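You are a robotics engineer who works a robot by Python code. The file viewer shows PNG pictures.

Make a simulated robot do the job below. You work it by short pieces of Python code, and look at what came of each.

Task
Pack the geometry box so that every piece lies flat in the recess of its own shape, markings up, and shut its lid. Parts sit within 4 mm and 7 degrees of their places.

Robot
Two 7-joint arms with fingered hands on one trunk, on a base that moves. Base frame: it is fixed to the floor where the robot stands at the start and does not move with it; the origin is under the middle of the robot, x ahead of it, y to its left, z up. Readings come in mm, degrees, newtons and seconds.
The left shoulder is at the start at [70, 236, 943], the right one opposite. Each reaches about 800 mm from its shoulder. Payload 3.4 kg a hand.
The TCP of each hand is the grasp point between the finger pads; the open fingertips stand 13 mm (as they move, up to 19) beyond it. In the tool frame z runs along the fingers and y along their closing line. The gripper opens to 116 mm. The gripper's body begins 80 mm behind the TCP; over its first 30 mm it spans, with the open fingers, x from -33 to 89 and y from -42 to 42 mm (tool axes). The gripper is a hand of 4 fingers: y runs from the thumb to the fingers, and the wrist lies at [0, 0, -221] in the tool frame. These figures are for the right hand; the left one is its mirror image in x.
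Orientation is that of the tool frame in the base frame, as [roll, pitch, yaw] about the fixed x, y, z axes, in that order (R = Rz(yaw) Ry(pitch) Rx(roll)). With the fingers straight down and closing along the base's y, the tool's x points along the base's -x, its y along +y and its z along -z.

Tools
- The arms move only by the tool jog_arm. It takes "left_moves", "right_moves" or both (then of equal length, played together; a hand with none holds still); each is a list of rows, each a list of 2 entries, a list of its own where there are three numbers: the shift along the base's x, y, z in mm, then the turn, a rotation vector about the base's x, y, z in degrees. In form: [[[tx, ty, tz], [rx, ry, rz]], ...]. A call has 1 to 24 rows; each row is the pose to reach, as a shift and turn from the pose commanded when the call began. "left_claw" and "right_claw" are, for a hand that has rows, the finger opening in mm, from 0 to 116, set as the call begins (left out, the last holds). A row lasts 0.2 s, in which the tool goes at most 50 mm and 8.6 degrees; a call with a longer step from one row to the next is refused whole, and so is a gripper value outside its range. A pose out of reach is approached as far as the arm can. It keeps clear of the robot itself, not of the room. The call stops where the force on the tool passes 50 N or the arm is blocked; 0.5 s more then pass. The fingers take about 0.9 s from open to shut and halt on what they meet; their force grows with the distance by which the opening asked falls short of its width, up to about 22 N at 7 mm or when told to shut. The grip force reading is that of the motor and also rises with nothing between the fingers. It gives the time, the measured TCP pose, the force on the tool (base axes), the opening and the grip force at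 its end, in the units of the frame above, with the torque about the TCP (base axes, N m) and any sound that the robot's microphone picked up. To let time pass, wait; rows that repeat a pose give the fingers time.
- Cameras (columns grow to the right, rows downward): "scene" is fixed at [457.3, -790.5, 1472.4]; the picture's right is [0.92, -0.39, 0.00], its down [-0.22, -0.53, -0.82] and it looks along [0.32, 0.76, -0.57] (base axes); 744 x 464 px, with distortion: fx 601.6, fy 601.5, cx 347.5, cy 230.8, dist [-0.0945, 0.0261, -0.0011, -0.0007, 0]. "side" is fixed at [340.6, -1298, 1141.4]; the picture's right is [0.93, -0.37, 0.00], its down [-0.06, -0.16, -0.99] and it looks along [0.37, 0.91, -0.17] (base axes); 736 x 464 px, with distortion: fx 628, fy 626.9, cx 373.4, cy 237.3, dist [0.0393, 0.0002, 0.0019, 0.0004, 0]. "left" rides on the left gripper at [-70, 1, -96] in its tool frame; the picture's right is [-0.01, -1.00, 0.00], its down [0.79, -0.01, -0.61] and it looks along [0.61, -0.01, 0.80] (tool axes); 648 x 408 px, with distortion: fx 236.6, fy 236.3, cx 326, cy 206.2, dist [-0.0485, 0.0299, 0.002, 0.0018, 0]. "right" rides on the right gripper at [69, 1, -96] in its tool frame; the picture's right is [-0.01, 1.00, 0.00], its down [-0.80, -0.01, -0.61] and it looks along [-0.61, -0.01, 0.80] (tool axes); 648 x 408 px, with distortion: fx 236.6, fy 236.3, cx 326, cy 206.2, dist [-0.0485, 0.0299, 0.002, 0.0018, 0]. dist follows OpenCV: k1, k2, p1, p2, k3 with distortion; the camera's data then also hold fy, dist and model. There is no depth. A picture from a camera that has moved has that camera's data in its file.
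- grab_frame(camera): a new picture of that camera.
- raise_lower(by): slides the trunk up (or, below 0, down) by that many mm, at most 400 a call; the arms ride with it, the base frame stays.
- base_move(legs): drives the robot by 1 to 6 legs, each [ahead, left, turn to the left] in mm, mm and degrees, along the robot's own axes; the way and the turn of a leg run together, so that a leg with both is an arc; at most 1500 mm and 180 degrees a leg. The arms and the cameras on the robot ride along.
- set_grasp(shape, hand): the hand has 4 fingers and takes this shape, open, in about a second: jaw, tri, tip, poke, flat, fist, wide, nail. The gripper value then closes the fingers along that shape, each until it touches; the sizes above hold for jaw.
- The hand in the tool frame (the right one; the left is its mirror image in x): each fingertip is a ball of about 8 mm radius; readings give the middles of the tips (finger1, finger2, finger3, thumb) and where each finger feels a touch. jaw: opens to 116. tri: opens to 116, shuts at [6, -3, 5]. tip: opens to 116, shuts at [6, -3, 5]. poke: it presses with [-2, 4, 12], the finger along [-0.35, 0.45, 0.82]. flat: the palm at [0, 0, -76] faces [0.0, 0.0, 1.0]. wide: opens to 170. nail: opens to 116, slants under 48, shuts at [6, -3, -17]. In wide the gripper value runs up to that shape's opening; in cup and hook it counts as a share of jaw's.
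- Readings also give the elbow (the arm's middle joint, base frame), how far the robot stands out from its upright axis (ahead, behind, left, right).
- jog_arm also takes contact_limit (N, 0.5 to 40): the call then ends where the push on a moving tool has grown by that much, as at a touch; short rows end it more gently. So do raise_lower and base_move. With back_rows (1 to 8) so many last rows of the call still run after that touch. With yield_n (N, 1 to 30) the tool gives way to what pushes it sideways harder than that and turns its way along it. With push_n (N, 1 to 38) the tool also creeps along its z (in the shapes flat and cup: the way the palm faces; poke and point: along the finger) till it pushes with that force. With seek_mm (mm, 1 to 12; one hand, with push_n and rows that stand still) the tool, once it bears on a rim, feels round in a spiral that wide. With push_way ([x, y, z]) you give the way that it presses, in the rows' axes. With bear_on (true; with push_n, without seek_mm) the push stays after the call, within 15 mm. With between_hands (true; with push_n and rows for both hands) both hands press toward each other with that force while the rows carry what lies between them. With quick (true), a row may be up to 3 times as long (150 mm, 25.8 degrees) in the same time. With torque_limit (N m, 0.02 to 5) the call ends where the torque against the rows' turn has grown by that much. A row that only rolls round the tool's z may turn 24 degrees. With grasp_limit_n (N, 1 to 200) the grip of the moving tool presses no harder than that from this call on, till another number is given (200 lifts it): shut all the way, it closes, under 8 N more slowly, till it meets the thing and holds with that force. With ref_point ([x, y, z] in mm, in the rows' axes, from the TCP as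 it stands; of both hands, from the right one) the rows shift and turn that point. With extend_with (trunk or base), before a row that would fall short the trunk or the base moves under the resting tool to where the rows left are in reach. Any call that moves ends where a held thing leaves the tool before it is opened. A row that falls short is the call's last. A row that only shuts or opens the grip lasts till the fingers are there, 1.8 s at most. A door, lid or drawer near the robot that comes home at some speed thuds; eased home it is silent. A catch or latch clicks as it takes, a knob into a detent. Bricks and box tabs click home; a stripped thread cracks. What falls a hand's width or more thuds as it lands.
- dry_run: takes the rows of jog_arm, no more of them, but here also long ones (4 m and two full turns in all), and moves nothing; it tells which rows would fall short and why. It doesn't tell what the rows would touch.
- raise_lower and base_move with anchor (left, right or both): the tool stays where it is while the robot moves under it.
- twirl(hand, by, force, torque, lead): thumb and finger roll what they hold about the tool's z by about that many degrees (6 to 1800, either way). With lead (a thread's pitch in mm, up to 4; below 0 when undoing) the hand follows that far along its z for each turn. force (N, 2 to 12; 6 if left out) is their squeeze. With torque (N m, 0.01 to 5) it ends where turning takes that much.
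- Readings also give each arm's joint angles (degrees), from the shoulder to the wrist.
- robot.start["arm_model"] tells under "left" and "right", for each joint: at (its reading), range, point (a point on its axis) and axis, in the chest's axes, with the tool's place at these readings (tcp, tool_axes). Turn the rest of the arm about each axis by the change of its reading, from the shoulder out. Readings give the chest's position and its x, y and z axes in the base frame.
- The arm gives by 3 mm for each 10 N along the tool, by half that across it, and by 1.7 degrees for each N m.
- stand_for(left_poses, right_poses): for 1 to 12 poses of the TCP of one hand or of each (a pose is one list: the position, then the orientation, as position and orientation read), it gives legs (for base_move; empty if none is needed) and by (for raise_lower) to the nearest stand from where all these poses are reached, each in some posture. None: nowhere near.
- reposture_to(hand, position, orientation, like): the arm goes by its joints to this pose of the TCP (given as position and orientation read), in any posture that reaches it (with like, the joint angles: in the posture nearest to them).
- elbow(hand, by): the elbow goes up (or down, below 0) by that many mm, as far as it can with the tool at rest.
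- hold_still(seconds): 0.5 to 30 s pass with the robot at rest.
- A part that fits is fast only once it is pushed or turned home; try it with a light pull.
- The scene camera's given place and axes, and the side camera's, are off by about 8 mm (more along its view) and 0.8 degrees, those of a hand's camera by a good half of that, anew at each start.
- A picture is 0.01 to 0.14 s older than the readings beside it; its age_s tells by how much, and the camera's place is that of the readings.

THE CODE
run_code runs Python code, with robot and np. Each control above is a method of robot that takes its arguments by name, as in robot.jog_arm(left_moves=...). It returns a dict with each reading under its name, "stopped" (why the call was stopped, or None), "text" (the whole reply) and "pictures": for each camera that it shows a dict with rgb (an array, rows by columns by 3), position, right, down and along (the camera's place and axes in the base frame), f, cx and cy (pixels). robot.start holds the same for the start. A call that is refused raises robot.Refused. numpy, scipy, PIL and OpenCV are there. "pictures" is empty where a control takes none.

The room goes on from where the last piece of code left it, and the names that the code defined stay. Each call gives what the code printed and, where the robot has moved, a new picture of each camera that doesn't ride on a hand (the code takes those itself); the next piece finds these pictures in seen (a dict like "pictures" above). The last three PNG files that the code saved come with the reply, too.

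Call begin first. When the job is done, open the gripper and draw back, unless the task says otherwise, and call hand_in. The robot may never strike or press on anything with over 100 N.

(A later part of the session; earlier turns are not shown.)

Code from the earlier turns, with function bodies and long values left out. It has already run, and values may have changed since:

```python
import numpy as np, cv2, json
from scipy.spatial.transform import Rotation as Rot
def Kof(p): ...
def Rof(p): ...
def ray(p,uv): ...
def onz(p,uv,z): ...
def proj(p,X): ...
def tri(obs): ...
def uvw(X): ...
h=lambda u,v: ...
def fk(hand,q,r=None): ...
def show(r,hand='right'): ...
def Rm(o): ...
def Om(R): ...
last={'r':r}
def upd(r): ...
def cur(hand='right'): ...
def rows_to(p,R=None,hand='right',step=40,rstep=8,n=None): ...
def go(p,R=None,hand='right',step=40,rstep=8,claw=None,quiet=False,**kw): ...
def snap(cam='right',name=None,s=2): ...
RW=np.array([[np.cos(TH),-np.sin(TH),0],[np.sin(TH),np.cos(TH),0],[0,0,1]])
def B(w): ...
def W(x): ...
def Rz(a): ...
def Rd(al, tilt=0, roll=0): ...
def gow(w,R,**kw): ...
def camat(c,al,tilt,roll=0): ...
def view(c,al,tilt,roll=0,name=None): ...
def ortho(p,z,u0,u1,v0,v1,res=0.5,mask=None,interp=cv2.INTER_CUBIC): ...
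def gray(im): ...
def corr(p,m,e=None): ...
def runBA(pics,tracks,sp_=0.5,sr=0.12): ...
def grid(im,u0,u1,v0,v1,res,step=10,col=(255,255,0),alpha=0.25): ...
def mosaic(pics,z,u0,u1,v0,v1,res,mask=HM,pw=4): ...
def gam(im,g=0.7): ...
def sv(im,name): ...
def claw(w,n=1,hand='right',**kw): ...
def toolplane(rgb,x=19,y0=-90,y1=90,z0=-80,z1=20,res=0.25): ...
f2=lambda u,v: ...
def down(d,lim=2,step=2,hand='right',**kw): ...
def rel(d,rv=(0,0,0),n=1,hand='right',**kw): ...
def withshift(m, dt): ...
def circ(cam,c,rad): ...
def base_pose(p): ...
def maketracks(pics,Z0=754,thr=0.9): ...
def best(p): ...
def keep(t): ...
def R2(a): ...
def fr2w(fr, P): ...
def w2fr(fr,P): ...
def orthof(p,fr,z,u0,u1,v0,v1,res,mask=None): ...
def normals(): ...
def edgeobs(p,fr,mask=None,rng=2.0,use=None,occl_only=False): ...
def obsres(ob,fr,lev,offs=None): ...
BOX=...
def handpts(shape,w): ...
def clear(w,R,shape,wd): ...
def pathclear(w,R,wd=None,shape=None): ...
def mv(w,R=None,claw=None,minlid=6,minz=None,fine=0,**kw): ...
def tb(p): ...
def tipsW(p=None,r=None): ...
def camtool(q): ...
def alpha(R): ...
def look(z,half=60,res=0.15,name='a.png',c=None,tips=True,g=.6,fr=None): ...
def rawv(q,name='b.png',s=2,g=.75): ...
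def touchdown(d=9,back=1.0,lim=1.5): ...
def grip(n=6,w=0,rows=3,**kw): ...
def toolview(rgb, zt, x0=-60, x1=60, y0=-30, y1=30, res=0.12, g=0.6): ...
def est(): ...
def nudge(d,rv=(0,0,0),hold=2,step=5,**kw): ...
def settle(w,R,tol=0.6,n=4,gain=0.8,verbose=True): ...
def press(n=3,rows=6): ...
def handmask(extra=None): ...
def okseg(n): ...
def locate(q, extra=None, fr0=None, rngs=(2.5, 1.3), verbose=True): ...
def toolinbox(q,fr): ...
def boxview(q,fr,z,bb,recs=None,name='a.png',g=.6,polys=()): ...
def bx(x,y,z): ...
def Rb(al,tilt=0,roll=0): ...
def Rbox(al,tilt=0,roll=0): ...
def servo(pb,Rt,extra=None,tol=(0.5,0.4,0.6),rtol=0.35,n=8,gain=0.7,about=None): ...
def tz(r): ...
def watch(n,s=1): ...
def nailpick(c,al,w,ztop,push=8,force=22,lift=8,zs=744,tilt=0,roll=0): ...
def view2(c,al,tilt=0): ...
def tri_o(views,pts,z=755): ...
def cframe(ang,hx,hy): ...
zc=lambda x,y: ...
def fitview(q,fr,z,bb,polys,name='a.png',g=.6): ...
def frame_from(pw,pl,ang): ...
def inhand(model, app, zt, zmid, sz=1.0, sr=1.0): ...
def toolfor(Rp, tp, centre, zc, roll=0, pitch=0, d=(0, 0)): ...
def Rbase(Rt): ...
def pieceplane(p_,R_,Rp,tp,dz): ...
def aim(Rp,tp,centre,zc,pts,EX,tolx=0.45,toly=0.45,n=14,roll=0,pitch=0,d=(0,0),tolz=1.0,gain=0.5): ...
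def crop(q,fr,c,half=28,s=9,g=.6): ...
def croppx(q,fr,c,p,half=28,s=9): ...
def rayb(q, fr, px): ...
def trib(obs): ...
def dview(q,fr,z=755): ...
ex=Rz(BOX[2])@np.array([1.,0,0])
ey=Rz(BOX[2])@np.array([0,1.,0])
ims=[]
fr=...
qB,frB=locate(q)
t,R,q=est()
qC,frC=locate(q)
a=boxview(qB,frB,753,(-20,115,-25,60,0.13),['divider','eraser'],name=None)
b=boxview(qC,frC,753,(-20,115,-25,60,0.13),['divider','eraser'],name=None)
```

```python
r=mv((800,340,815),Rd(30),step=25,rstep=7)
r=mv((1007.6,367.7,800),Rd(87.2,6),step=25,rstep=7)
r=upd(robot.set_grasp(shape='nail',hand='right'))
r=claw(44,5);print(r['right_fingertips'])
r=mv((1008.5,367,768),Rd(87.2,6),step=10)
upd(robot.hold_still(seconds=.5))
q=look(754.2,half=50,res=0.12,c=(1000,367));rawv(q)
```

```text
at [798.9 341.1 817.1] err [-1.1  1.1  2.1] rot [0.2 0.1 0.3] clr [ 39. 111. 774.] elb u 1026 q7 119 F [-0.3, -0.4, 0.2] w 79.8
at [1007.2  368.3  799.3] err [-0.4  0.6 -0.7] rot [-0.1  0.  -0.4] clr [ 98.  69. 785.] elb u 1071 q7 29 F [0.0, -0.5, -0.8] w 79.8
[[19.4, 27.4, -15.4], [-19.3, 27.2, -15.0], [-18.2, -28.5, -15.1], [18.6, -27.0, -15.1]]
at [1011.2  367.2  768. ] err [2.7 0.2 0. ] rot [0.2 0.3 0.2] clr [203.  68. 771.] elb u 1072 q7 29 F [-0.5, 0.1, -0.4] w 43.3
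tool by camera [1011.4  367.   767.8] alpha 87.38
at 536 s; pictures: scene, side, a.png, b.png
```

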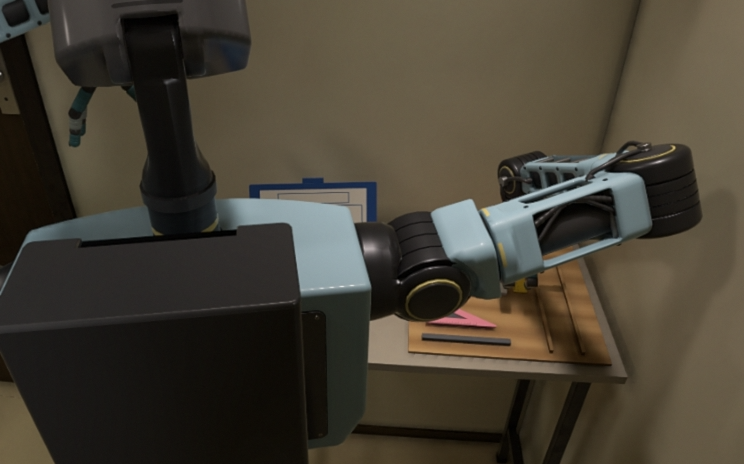

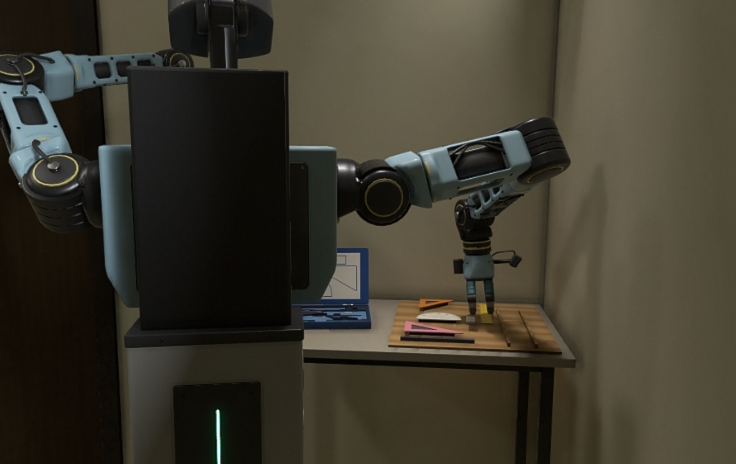

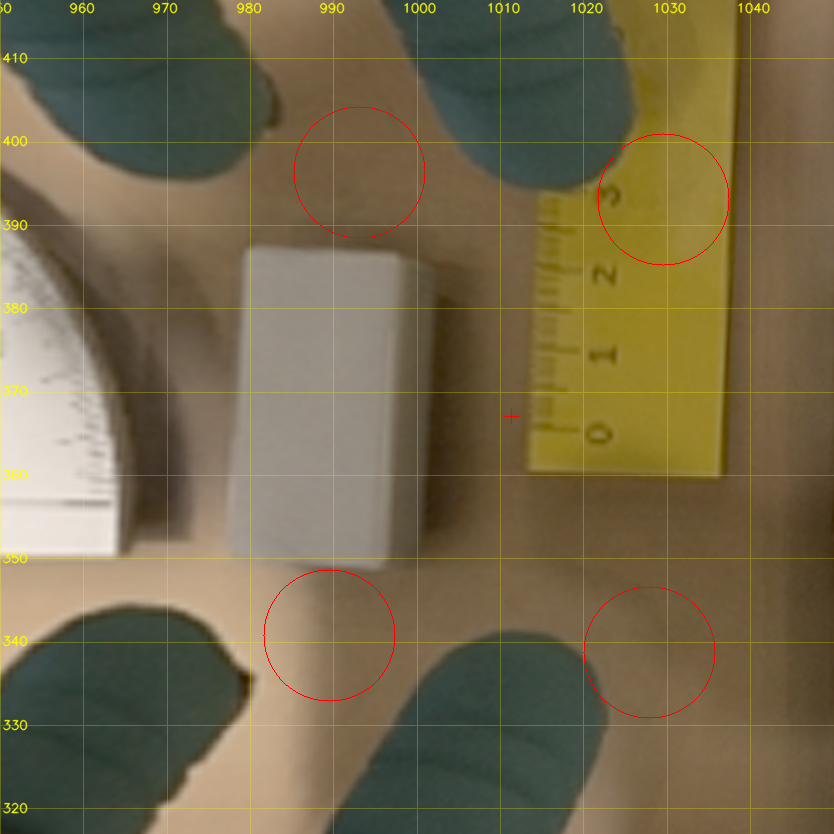

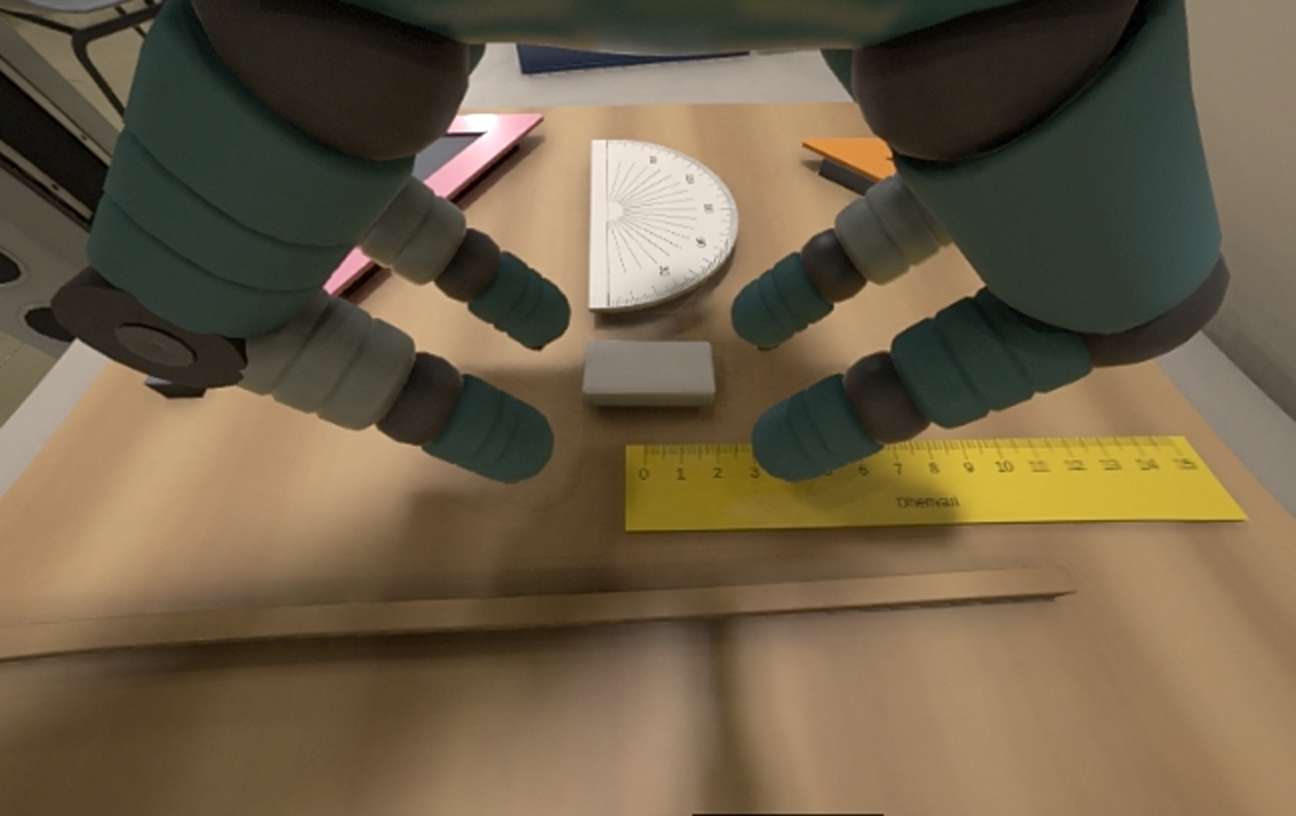

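```python
r=claw(48,3);print(r['right_fingertips'],r['right_gripper_width'])
t,R,q=settle((1007.9,367.3,756),Rd(87.0,6),tol=0.6,n=4)
q=look(754.2,half=50,res=0.12,c=(1000,367),name='b.png')
r=down(13,2,1)
print(r.get('right_touch'))
q=look(754.2,half=50,res=0.12,c=(1000,367))
```

```text
[[18.5, 28.6, -12.6], [-19.5, 29.4, -13.1], [-19.6, -29.5, -13.9], [18.7, -29.3, -13.8]] 47.5
  settle [1011.   367.1  767.8] e [ -3.1   0.2 -11.8] er [-0.2 -0.2 -0.4]
  settle [1009.7  366.9  756.3] e [-1.8  0.4 -0.3] er [-0.2 -0.2 -0.4]
  settle [1007.7  367.3  757. ] e [ 0.2 -0.  -1. ] er [0.2 0.3 0.1]
  settle [1006.3  366.7  756.2] e [ 1.6  0.6 -0.2] er [-0.  -0.1  0.2]
  settle [1008.8  367.   756.3] e [-0.9  0.3 -0.3] er [ 0.1 -0.1  0.2]
tool by camera [1008.8  367.   756.3] alpha 86.81
down: None [1008.5  367.6  744.6] F [-1.7, -0.1, 0.7] T [-0.01, 0.03, -0.02] w 47.5
[None, [-22.9, 29.3, -4.4], None, None]
tool by camera [1008.2  367.8  744.8] alpha 86.87
at 543 s; pictures: scene, side, b.png, a.png
```

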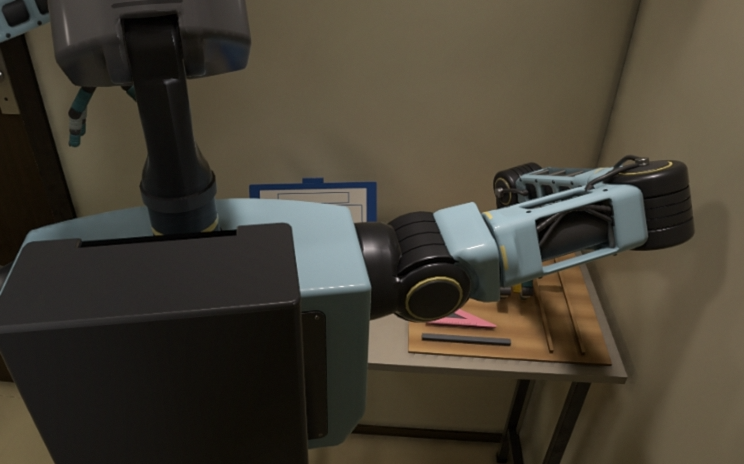

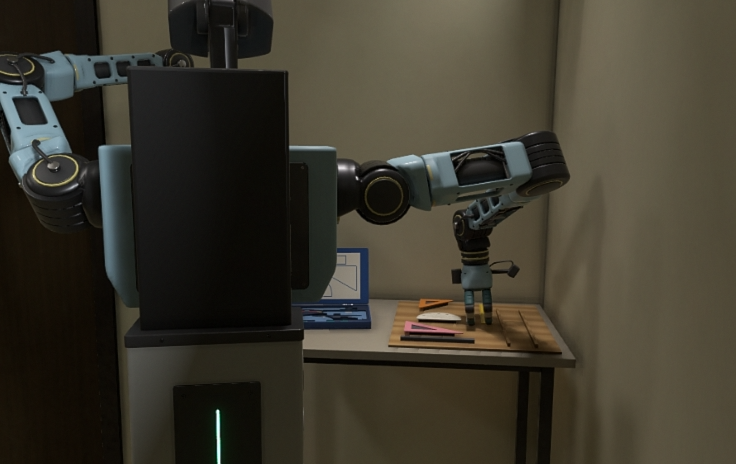

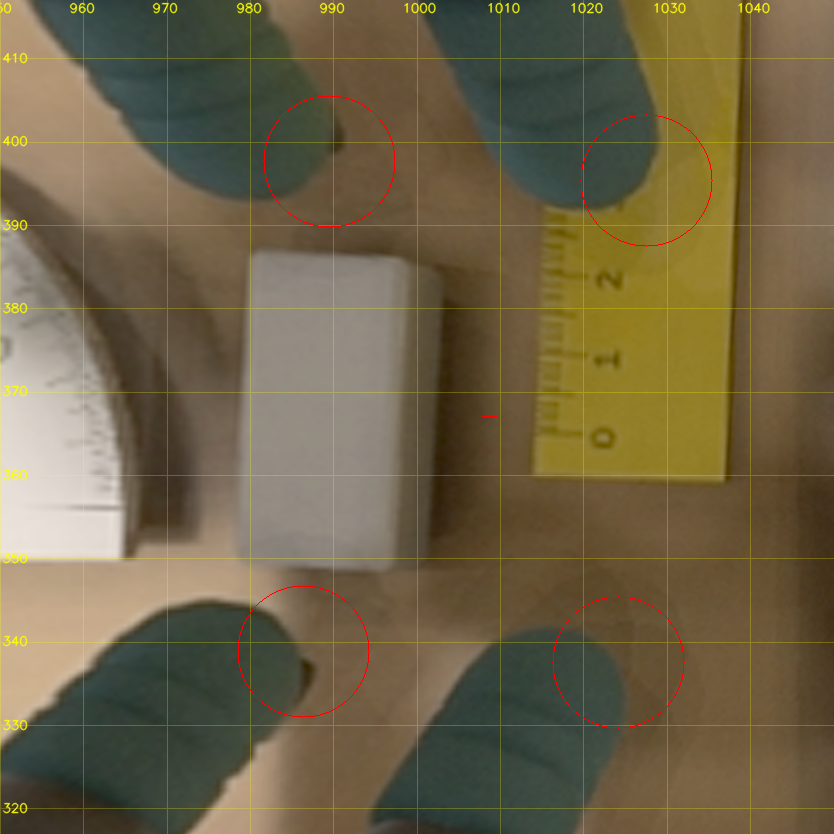

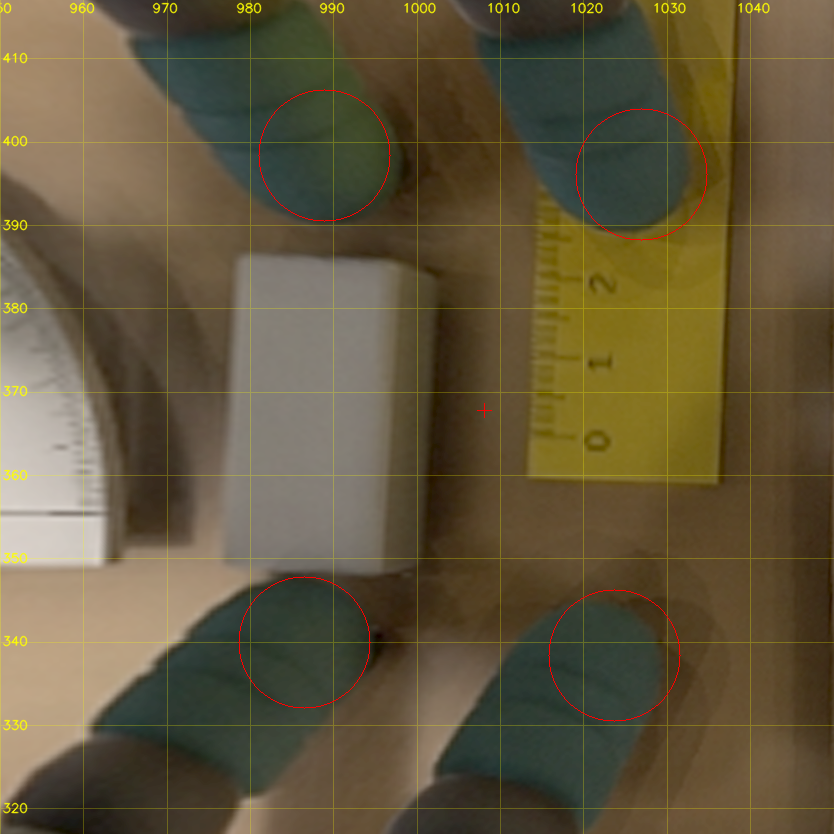

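```python
r=press(4,5)
r=grip(5,0,5,push_n=4)
g0=best(snap('right'));tg,Rg=camtool(g0);print('tool',tg,alpha(Rg))
r=rel((0,0,9),n=2)
g1=best(snap('right'))
watch(3)
g2=best(snap('right'))
zt=-12
sv(np.hstack([toolview(g['rgb'],zt,-45,5,-40,40,0.14) for g in (g0,g1,g2)]),'a.png');rawv(g2)
```

```text
press None [1008.9  367.9  744.4] [-0.7, 0.3, 4.1] [-0.5, -0.22, 3.18] 
 touch [None, [-22.7, 28.1, -5.0], [-23.0, -28.0, -4.0], None] 
 tips [[18.5, 28.6, -12.6], [-18.8, 29.0, -14.0], [-19.6, -29.5, -13.9], [18.7, -29.3, -13.8]]
grip None w 9.6 g 4.7 F [0.5, 0.2, 1.0] [1009.7  368.8  742.6] 
 tips [[19.1, 6.8, -17.8], [-18.8, 24.7, -15.9], [-19.3, -25.0, -17.0], [18.8, -4.9, -17.9]] 
 touch [None, [-19.5, 18.9, -14.4], [-19.4, -19.2, -16.0], None]
tool [1009.9  368.7  741.9] 86.88436632699236
rel: None [1008.5  368.4  750.5] F [0.7, -0.5, -0.3] w 9.6 g 5.3 [None, [-19.0, 19.8, -15.1], [-18.5, -18.2, -15.0], None]
  t 552.8 w 9.6 g 4.7 Fz -0.24 z 750.6 [None, (19.5, -14.8), (-19.8, -15.1), None]
  t 553.9 w 9.6 g 4.8 Fz 0.15 z 750.6 [None, (19.6, -14.4), (-19.3, -14.8), None]
  t 555.1 w 9.6 g 4.5 Fz 0.21 z 750.6 [None, (18.3, -14.9), (-18.5, -15.1), None]
at 555 s; pictures: scene, side, a.png, b.png
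```

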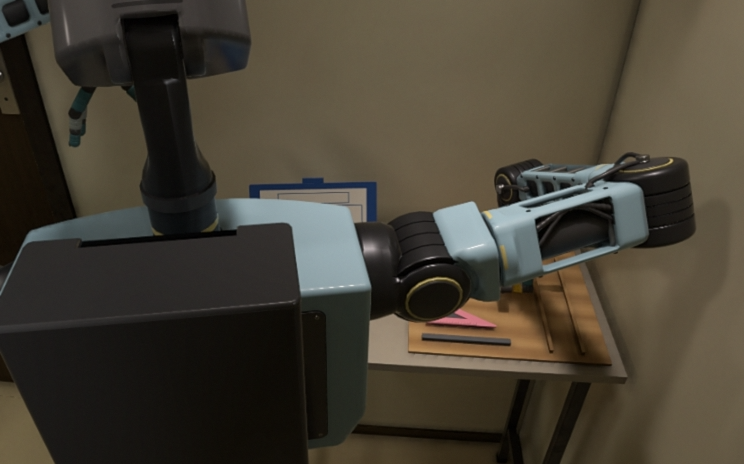

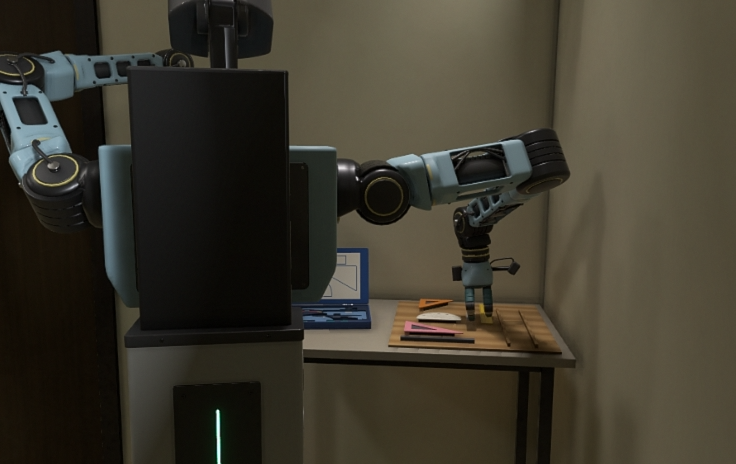

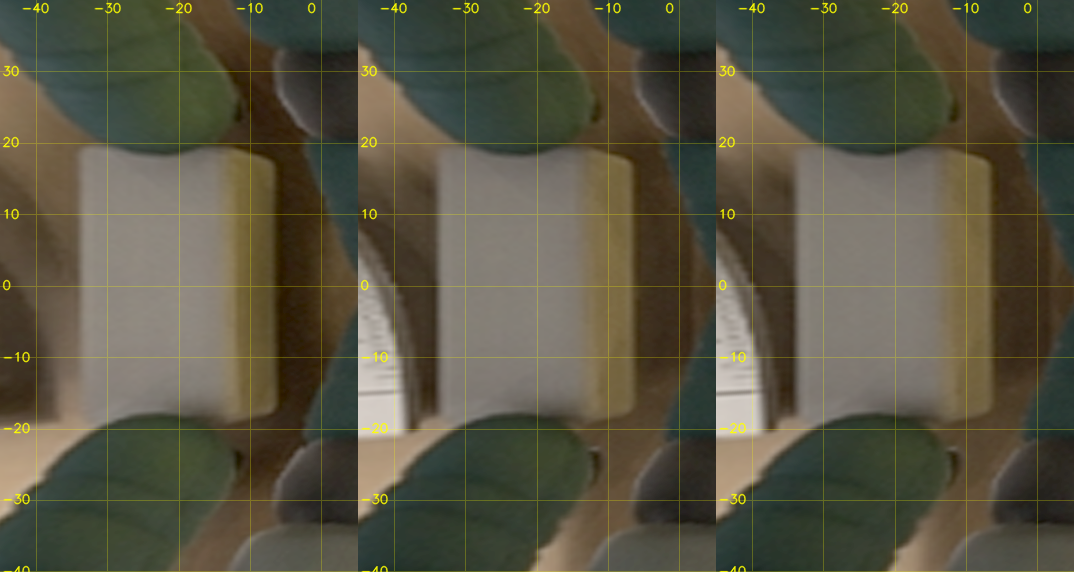

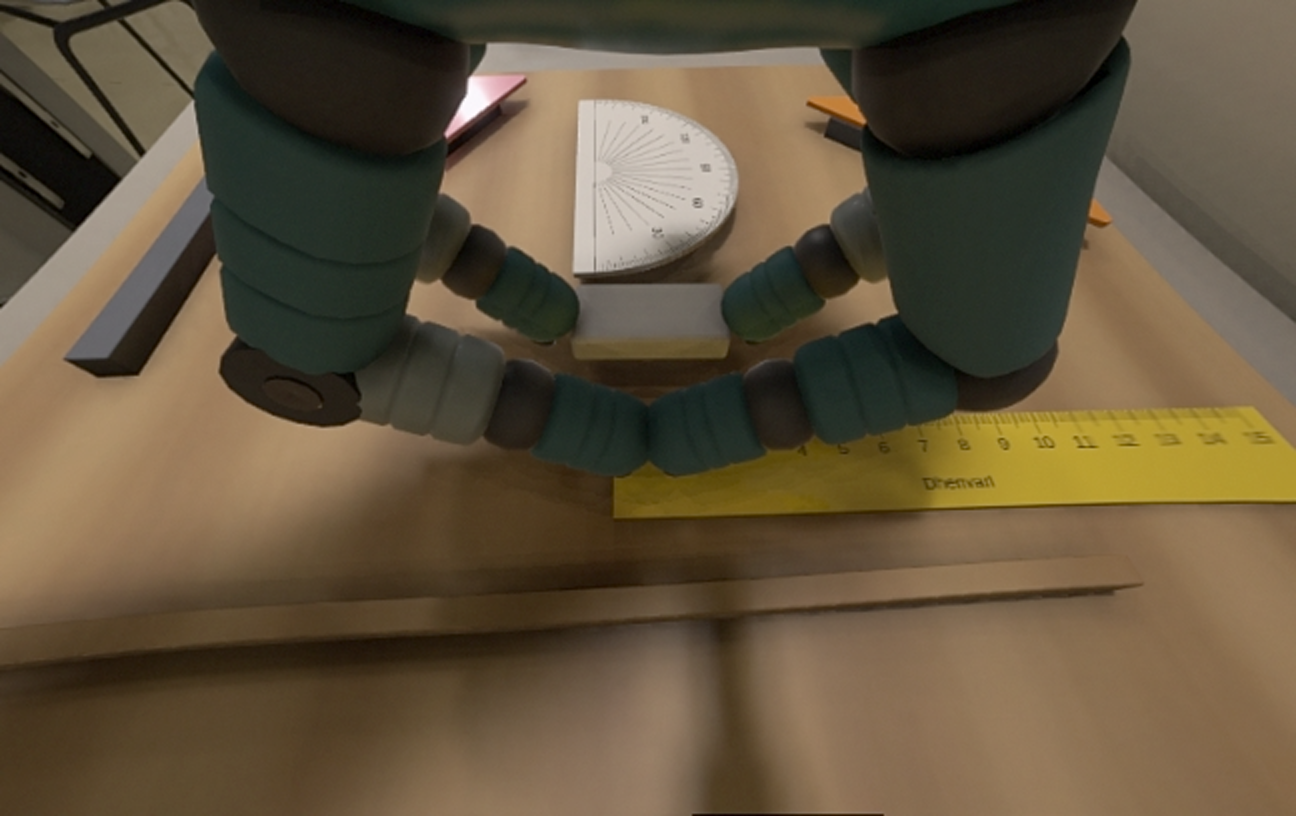

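```python
bb=(968,1010,343,393,0.08)
def polyim(q,z,bb,polys,g=.6):
    im=grid(gam(ortho(q,z,*bb)[0],g),*bb)
    for P in polys:
        P=np.array(P);pts=np.c_[(P[:,0]-bb[0])/bb[4],(bb[3]-P[:,1])/bb[4]];cv2.polylines(im,[np.round(pts*16).astype(np.int32)],True,(255,40,40),1,cv2.LINE_AA,4)
    return im
def rect(c,ang,L,Wd): return np.array(c)+np.array([[-L,-Wd],[L,-Wd],[L,Wd],[-L,Wd]])/2@R2(ang).T
P=rect((988.6,369.8),86.9,37.4,18.7)
sv(np.hstack([polyim(g0,754.2,bb,[P]),polyim(g0,747.1,bb,[P])]),'a.png')
```

```text
at 555 s; pictures: a.png
```

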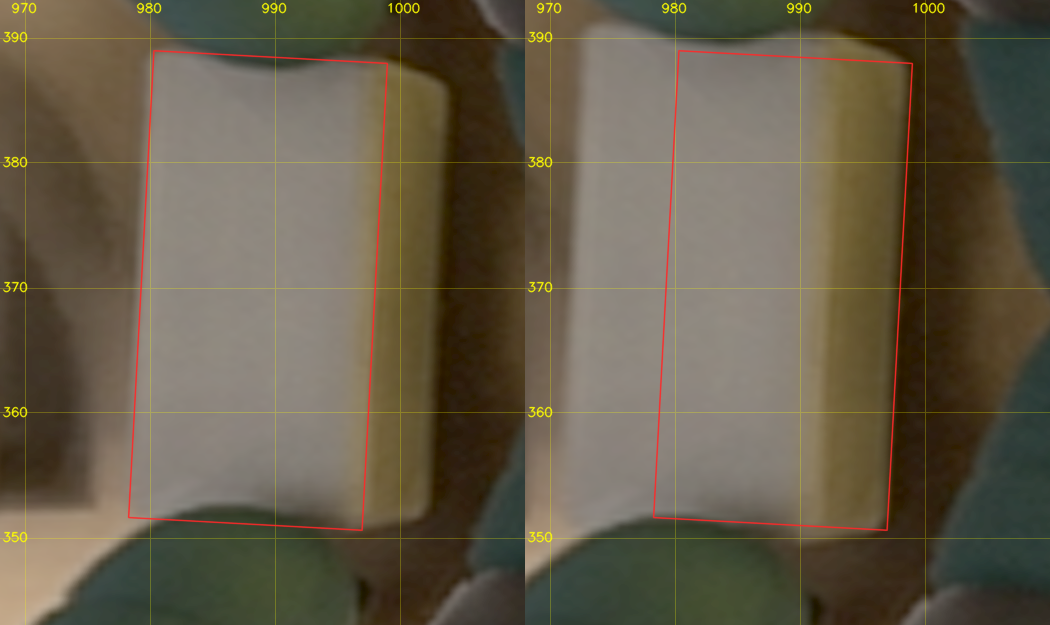

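```python
def pose_from(g,cw,ang,zmid,centre):
    t,R=camtool(g);Rw=RW.T@R;Rp=Rw.T@Rz(ang);tp=Rw.T@(np.r_[cw,zmid]-t)-Rp@np.r_[centre,0.];return Rp,tp
EC=(71.6,37.9)
Rp,tp=pose_from(g0,(988.35,369.75),87.8,750.65,EC)
pb,Rt=toolfor(Rp,tp,EC,775);print(pb,Rot.from_matrix(Rt@Rbox(0).T).as_rotvec(degrees=True))
Rtb=RW@Rz(BOX[2])@Rt
print(clear(fr2w(BOX,toolfor(Rp,tp,EC,763)[0]),Rtb,'nail',44))
r=mv((1005,360,778),Rd(87,6),step=8)
r=mv((880,340,790),Rd(20,6),step=15,rstep=6)
w=fr2w(BOX,pb)
r=mv((w[0]+30,w[1]-15,785),Rtb,step=15,rstep=6)
r=mv(w,Rtb,step=8)
print(tz(r))
EX=[(x,y,z) for x in(-32,-8) for y in(-21,21) for z in(-17,-5)]
t,R,q=est();q,fr=locate(q,EX);p_,R_=toolinbox(q,fr);print(p_)
sv(np.hstack([toolview(g['rgb'],-12,-45,5,-40,40,0.14) for g in (g0,g2,q)]),'a.png');rawv(q)
```

```text
[ 71.4  16.3 766.2] [-5.8  0.  -0.9]
(np.float64(9.821123557389818), np.float64(90.7307787473411), np.float64(757.6367622103082))
at [1005.5  359.1  778.3] err [ 0.5 -0.9  0.3] rot [-0.1 -0.1 -0.2] clr [199.  68. 758.] elb u 1068 q7 30 F [-0.3, -0.4, -0.5] w 9.6
at [880.  340.5 788.4] err [-0.   0.5 -1.6] rot [-0.2 -0.2  0.4] clr [121.  71. 786.] elb u 1063 q7 114 F [-0.3, 0.1, -0.2] w 9.1
at [746.6 369.1 788.8] err [0.5 0.1 3.8] rot [-0.1 -0.1 -0.2] clr [ 39. 106. 793.] elb u 986 q7 143 F [-0.6, -0.3, 0.1] w 9.0
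at [717.9 382.6 764.7] err [ 1.8 -1.4 -1.5] rot [0. 0. 0.] clr [ 14.  91. 774.] elb u 958 q7 143 F [0.9, 0.0, 0.8] w 9.0
[None, (18.9, -13.8), (-19.5, -13.2), None]
  box seen at [648.44, 357.37, 8.25] n 37 inl 34 e [0.03, -0.01, 0.01] sd [0.14, 0.18, 0.05]
[ 72.   16.  763.5]
at 568 s; pictures: scene, side, a.png, b.png
```

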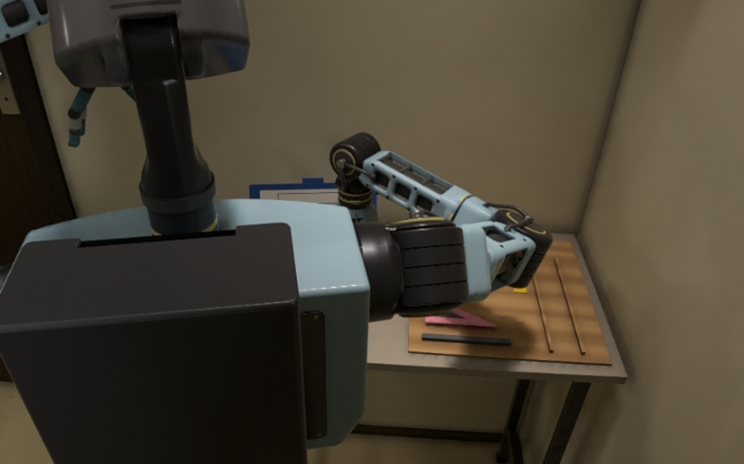

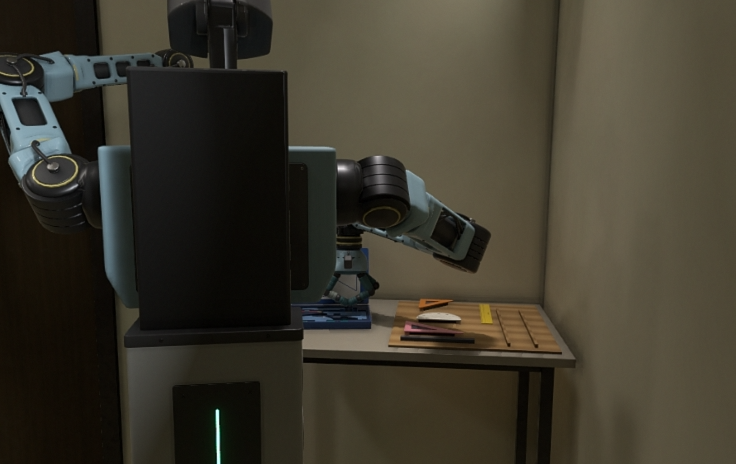

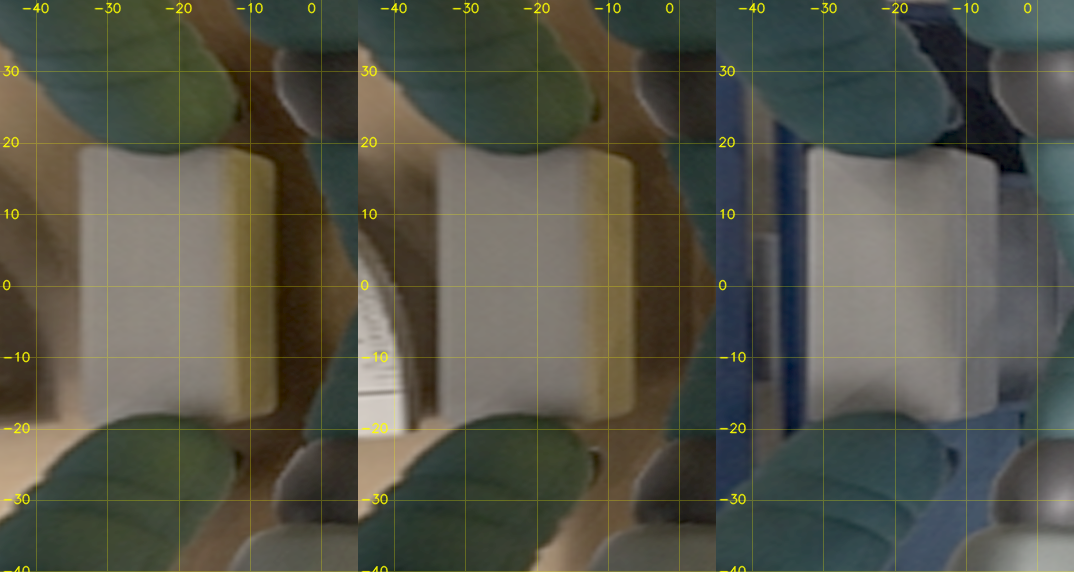

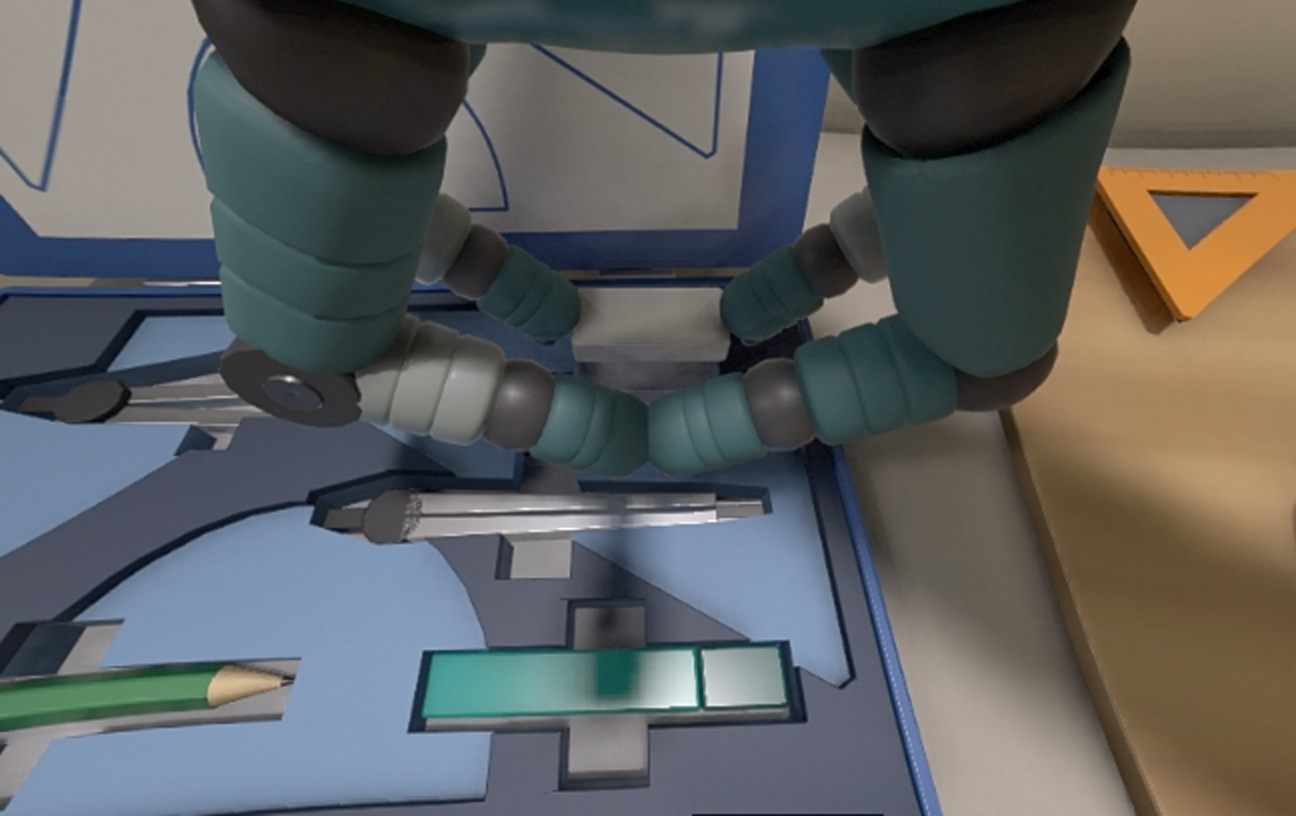

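```python
tp=tp+[0,0,1.2]
pts=[(53,37.9),(90.2,37.9)]
ok,q,fr,p_,R_=aim(Rp,tp,EC,762.2,pts,EX,tolx=0.6,toly=0.5,n=6,tolz=0.8,gain=0.6)
print(tz(last['r']),last['r']['right_gripper_width'],p_)
c=boxview(q,fr,pieceplane(p_,R_,Rp,tp,3.5),(40,105,15,60,0.12),['eraser'],name=None)
d=toolview(q['rgb'],-12,-45,5,-40,40,0.14)
if ok:
    r=claw(43.5,3);print(r['right_ft_force'],r.get('right_touch'))
    r=rel((0,-4,12),n=2)
    t,R,q=est();q,fr=locate(q)
a=boxview(q,fr,753,(40,105,15,60,0.12),['eraser'],name=None);sv(np.hstack([c,a]),'a.png');rawv(q);sv(d,'c.png')
```

```text
box seen at [648.48, 357.38, 8.25] n 37 inl 34 e [0.11, -0.01, 0.02] sd [0.15, 0.19, 0.05]
  aim [[-0.7, 0.52, -9.17], [-0.7, 0.59, -9.12]] Fz 0.8 False
  aim [[-0.99, 0.01, -0.72], [-0.99, 0.08, -0.72]] Fz -0.2 False
  aim [[0.56, -1.0, -0.05], [0.56, -0.96, 0.03]] Fz -0.2 False
  aim [[0.45, -0.91, -0.42], [0.45, -0.87, -0.35]] Fz 0.6 False
  aim [[0.48, 0.51, -0.09], [0.48, 0.25, -0.07]] Fz 0.5 False
  aim [[-0.72, -0.54, 0.31], [-0.72, -0.51, 0.39]] Fz 0.7 False
  aim [[-0.21, 0.42, 0.68], [-0.21, 0.48, 0.73]] Fz 0.3 True
None 0.2 [ 71.6  16.  754. ]
[0.1, -0.1, 0.2] None
rel: None [717.4 379.7 765.1] F [-0.1, -0.5, 0.0] w 44.1 g 0.1 
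  box seen at [648.8, 357.26, 8.23] n 57 inl 53 e [0.26, 0.03, -0.04] sd [0.13, 0.16, 0.05]
at 579 s; pictures: scene, side, a.png, b.png, c.png
```

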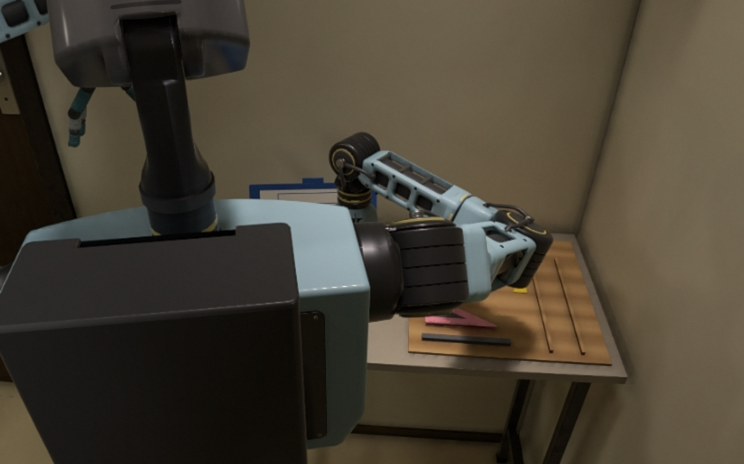

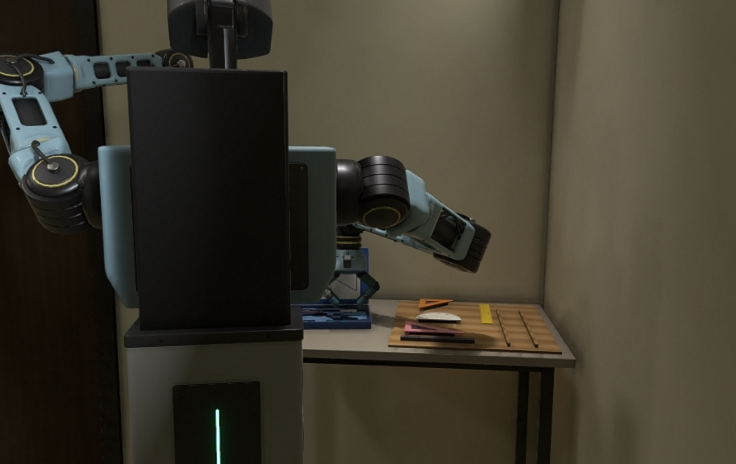

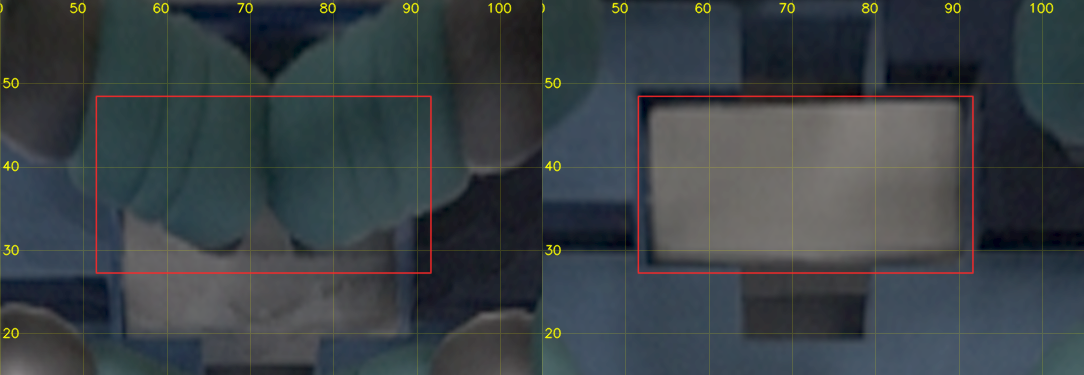

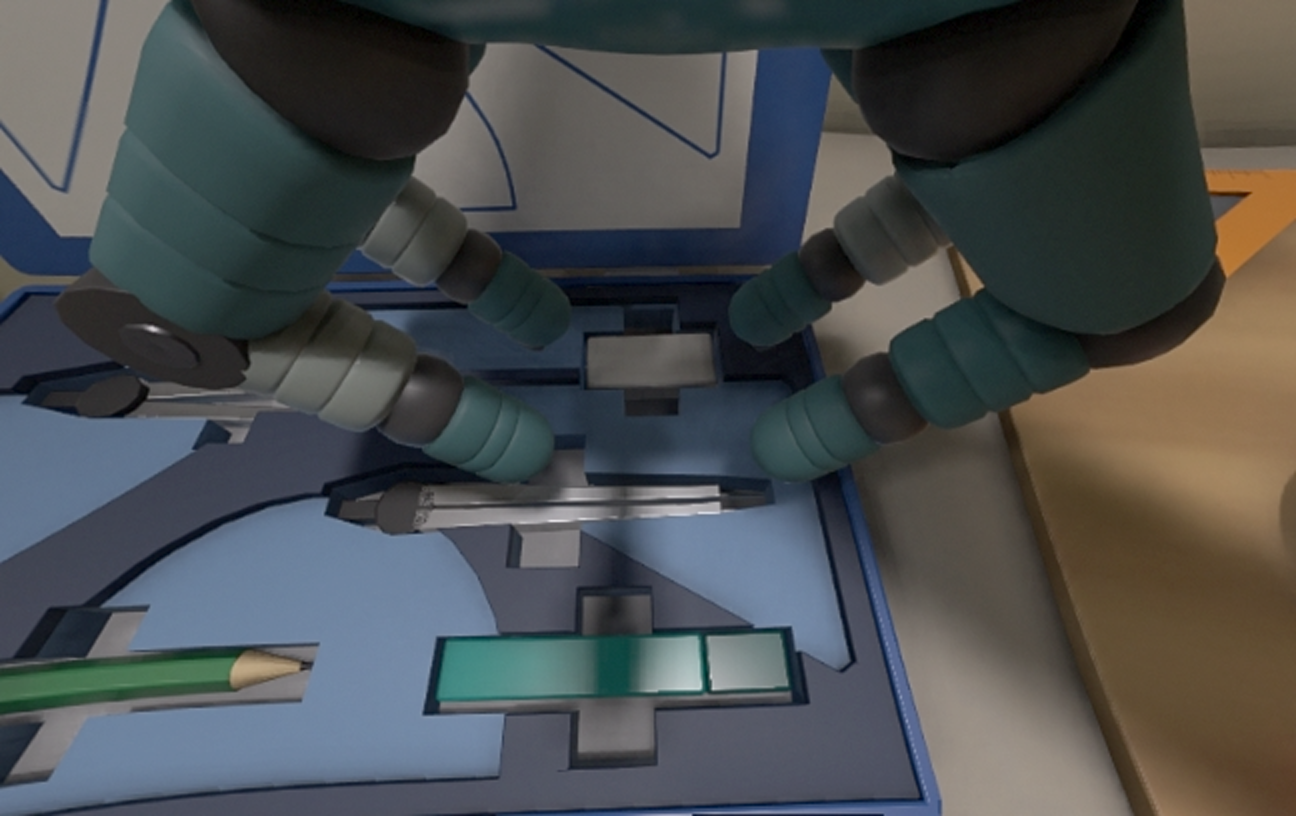

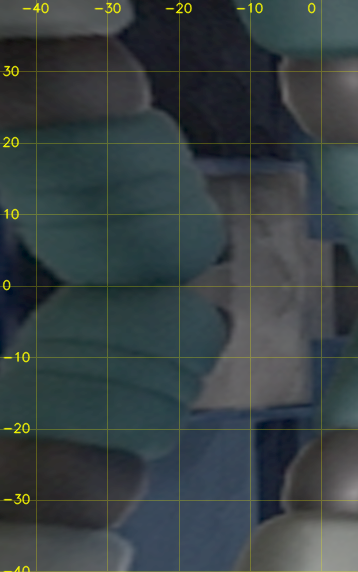

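```python
print(W(last['r']['right_elbow']))
r=mv((730,350,795),Rb(0),step=12)
r=upd(robot.elbow(hand='right',by=120));print(W(r['right_elbow']),W(cur()[0]))
r=mv((830,345,815),Rd(40),step=20,rstep=7)
r=mv((920,375,810),Rd(90),step=20,rstep=7)
r=upd(robot.set_grasp(shape='jaw',hand='right'))
r=claw(64,4);print(r['right_fingertips'])
r=mv((920,375,782),Rd(90),step=10)
upd(robot.hold_still(seconds=.5))
q=look(756.6,half=62,res=0.13,c=(920,375));rawv(q);qp=q
```

```text
[958.  225.4 942.8]
at [727.9 349.4 795.4] err [-2.1 -0.6  0.4] rot [ 0.3 -0.5 -0.1] clr [ 18.  94. 768.] elb u 990 q7 150 F [-0.2, -0.2, 0.6] w 44.1
[1001.8  224.7 1073.9] [728.2 349.4 795.5]
at [830.5 344.7 812.4] err [ 0.5 -0.3 -2.6] rot [-0.1 -0.1  0.1] clr [ 71. 139. 801.] elb u 1061 q7 105 F [0.6, -0.5, 0.4] w 44.1
at [920.5 376.  814.9] err [0.5 1.  4.9] rot [-0.   0.3  0.2] clr [105. 106. 815.] elb u 1076 q7 36 F [0.4, -0.2, 0.0] w 44.1
[[19.3, 40.7, 5.0], [-19.4, 39.4, 4.8], [-19.3, -39.1, 5.4], [19.2, -40.3, 5.1]]
at [919.8 375.5 781.6] err [-0.2  0.5 -0.4] rot [-0.1 -0.1  0.1] clr [138. 113. 769.] elb u 1074 q7 36 F [0.0, -0.4, -0.7] w 64.2
tool by camera [919.2 375.4 781.2] alpha 90.20
at 591 s; pictures: scene, side, a.png, b.png
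```

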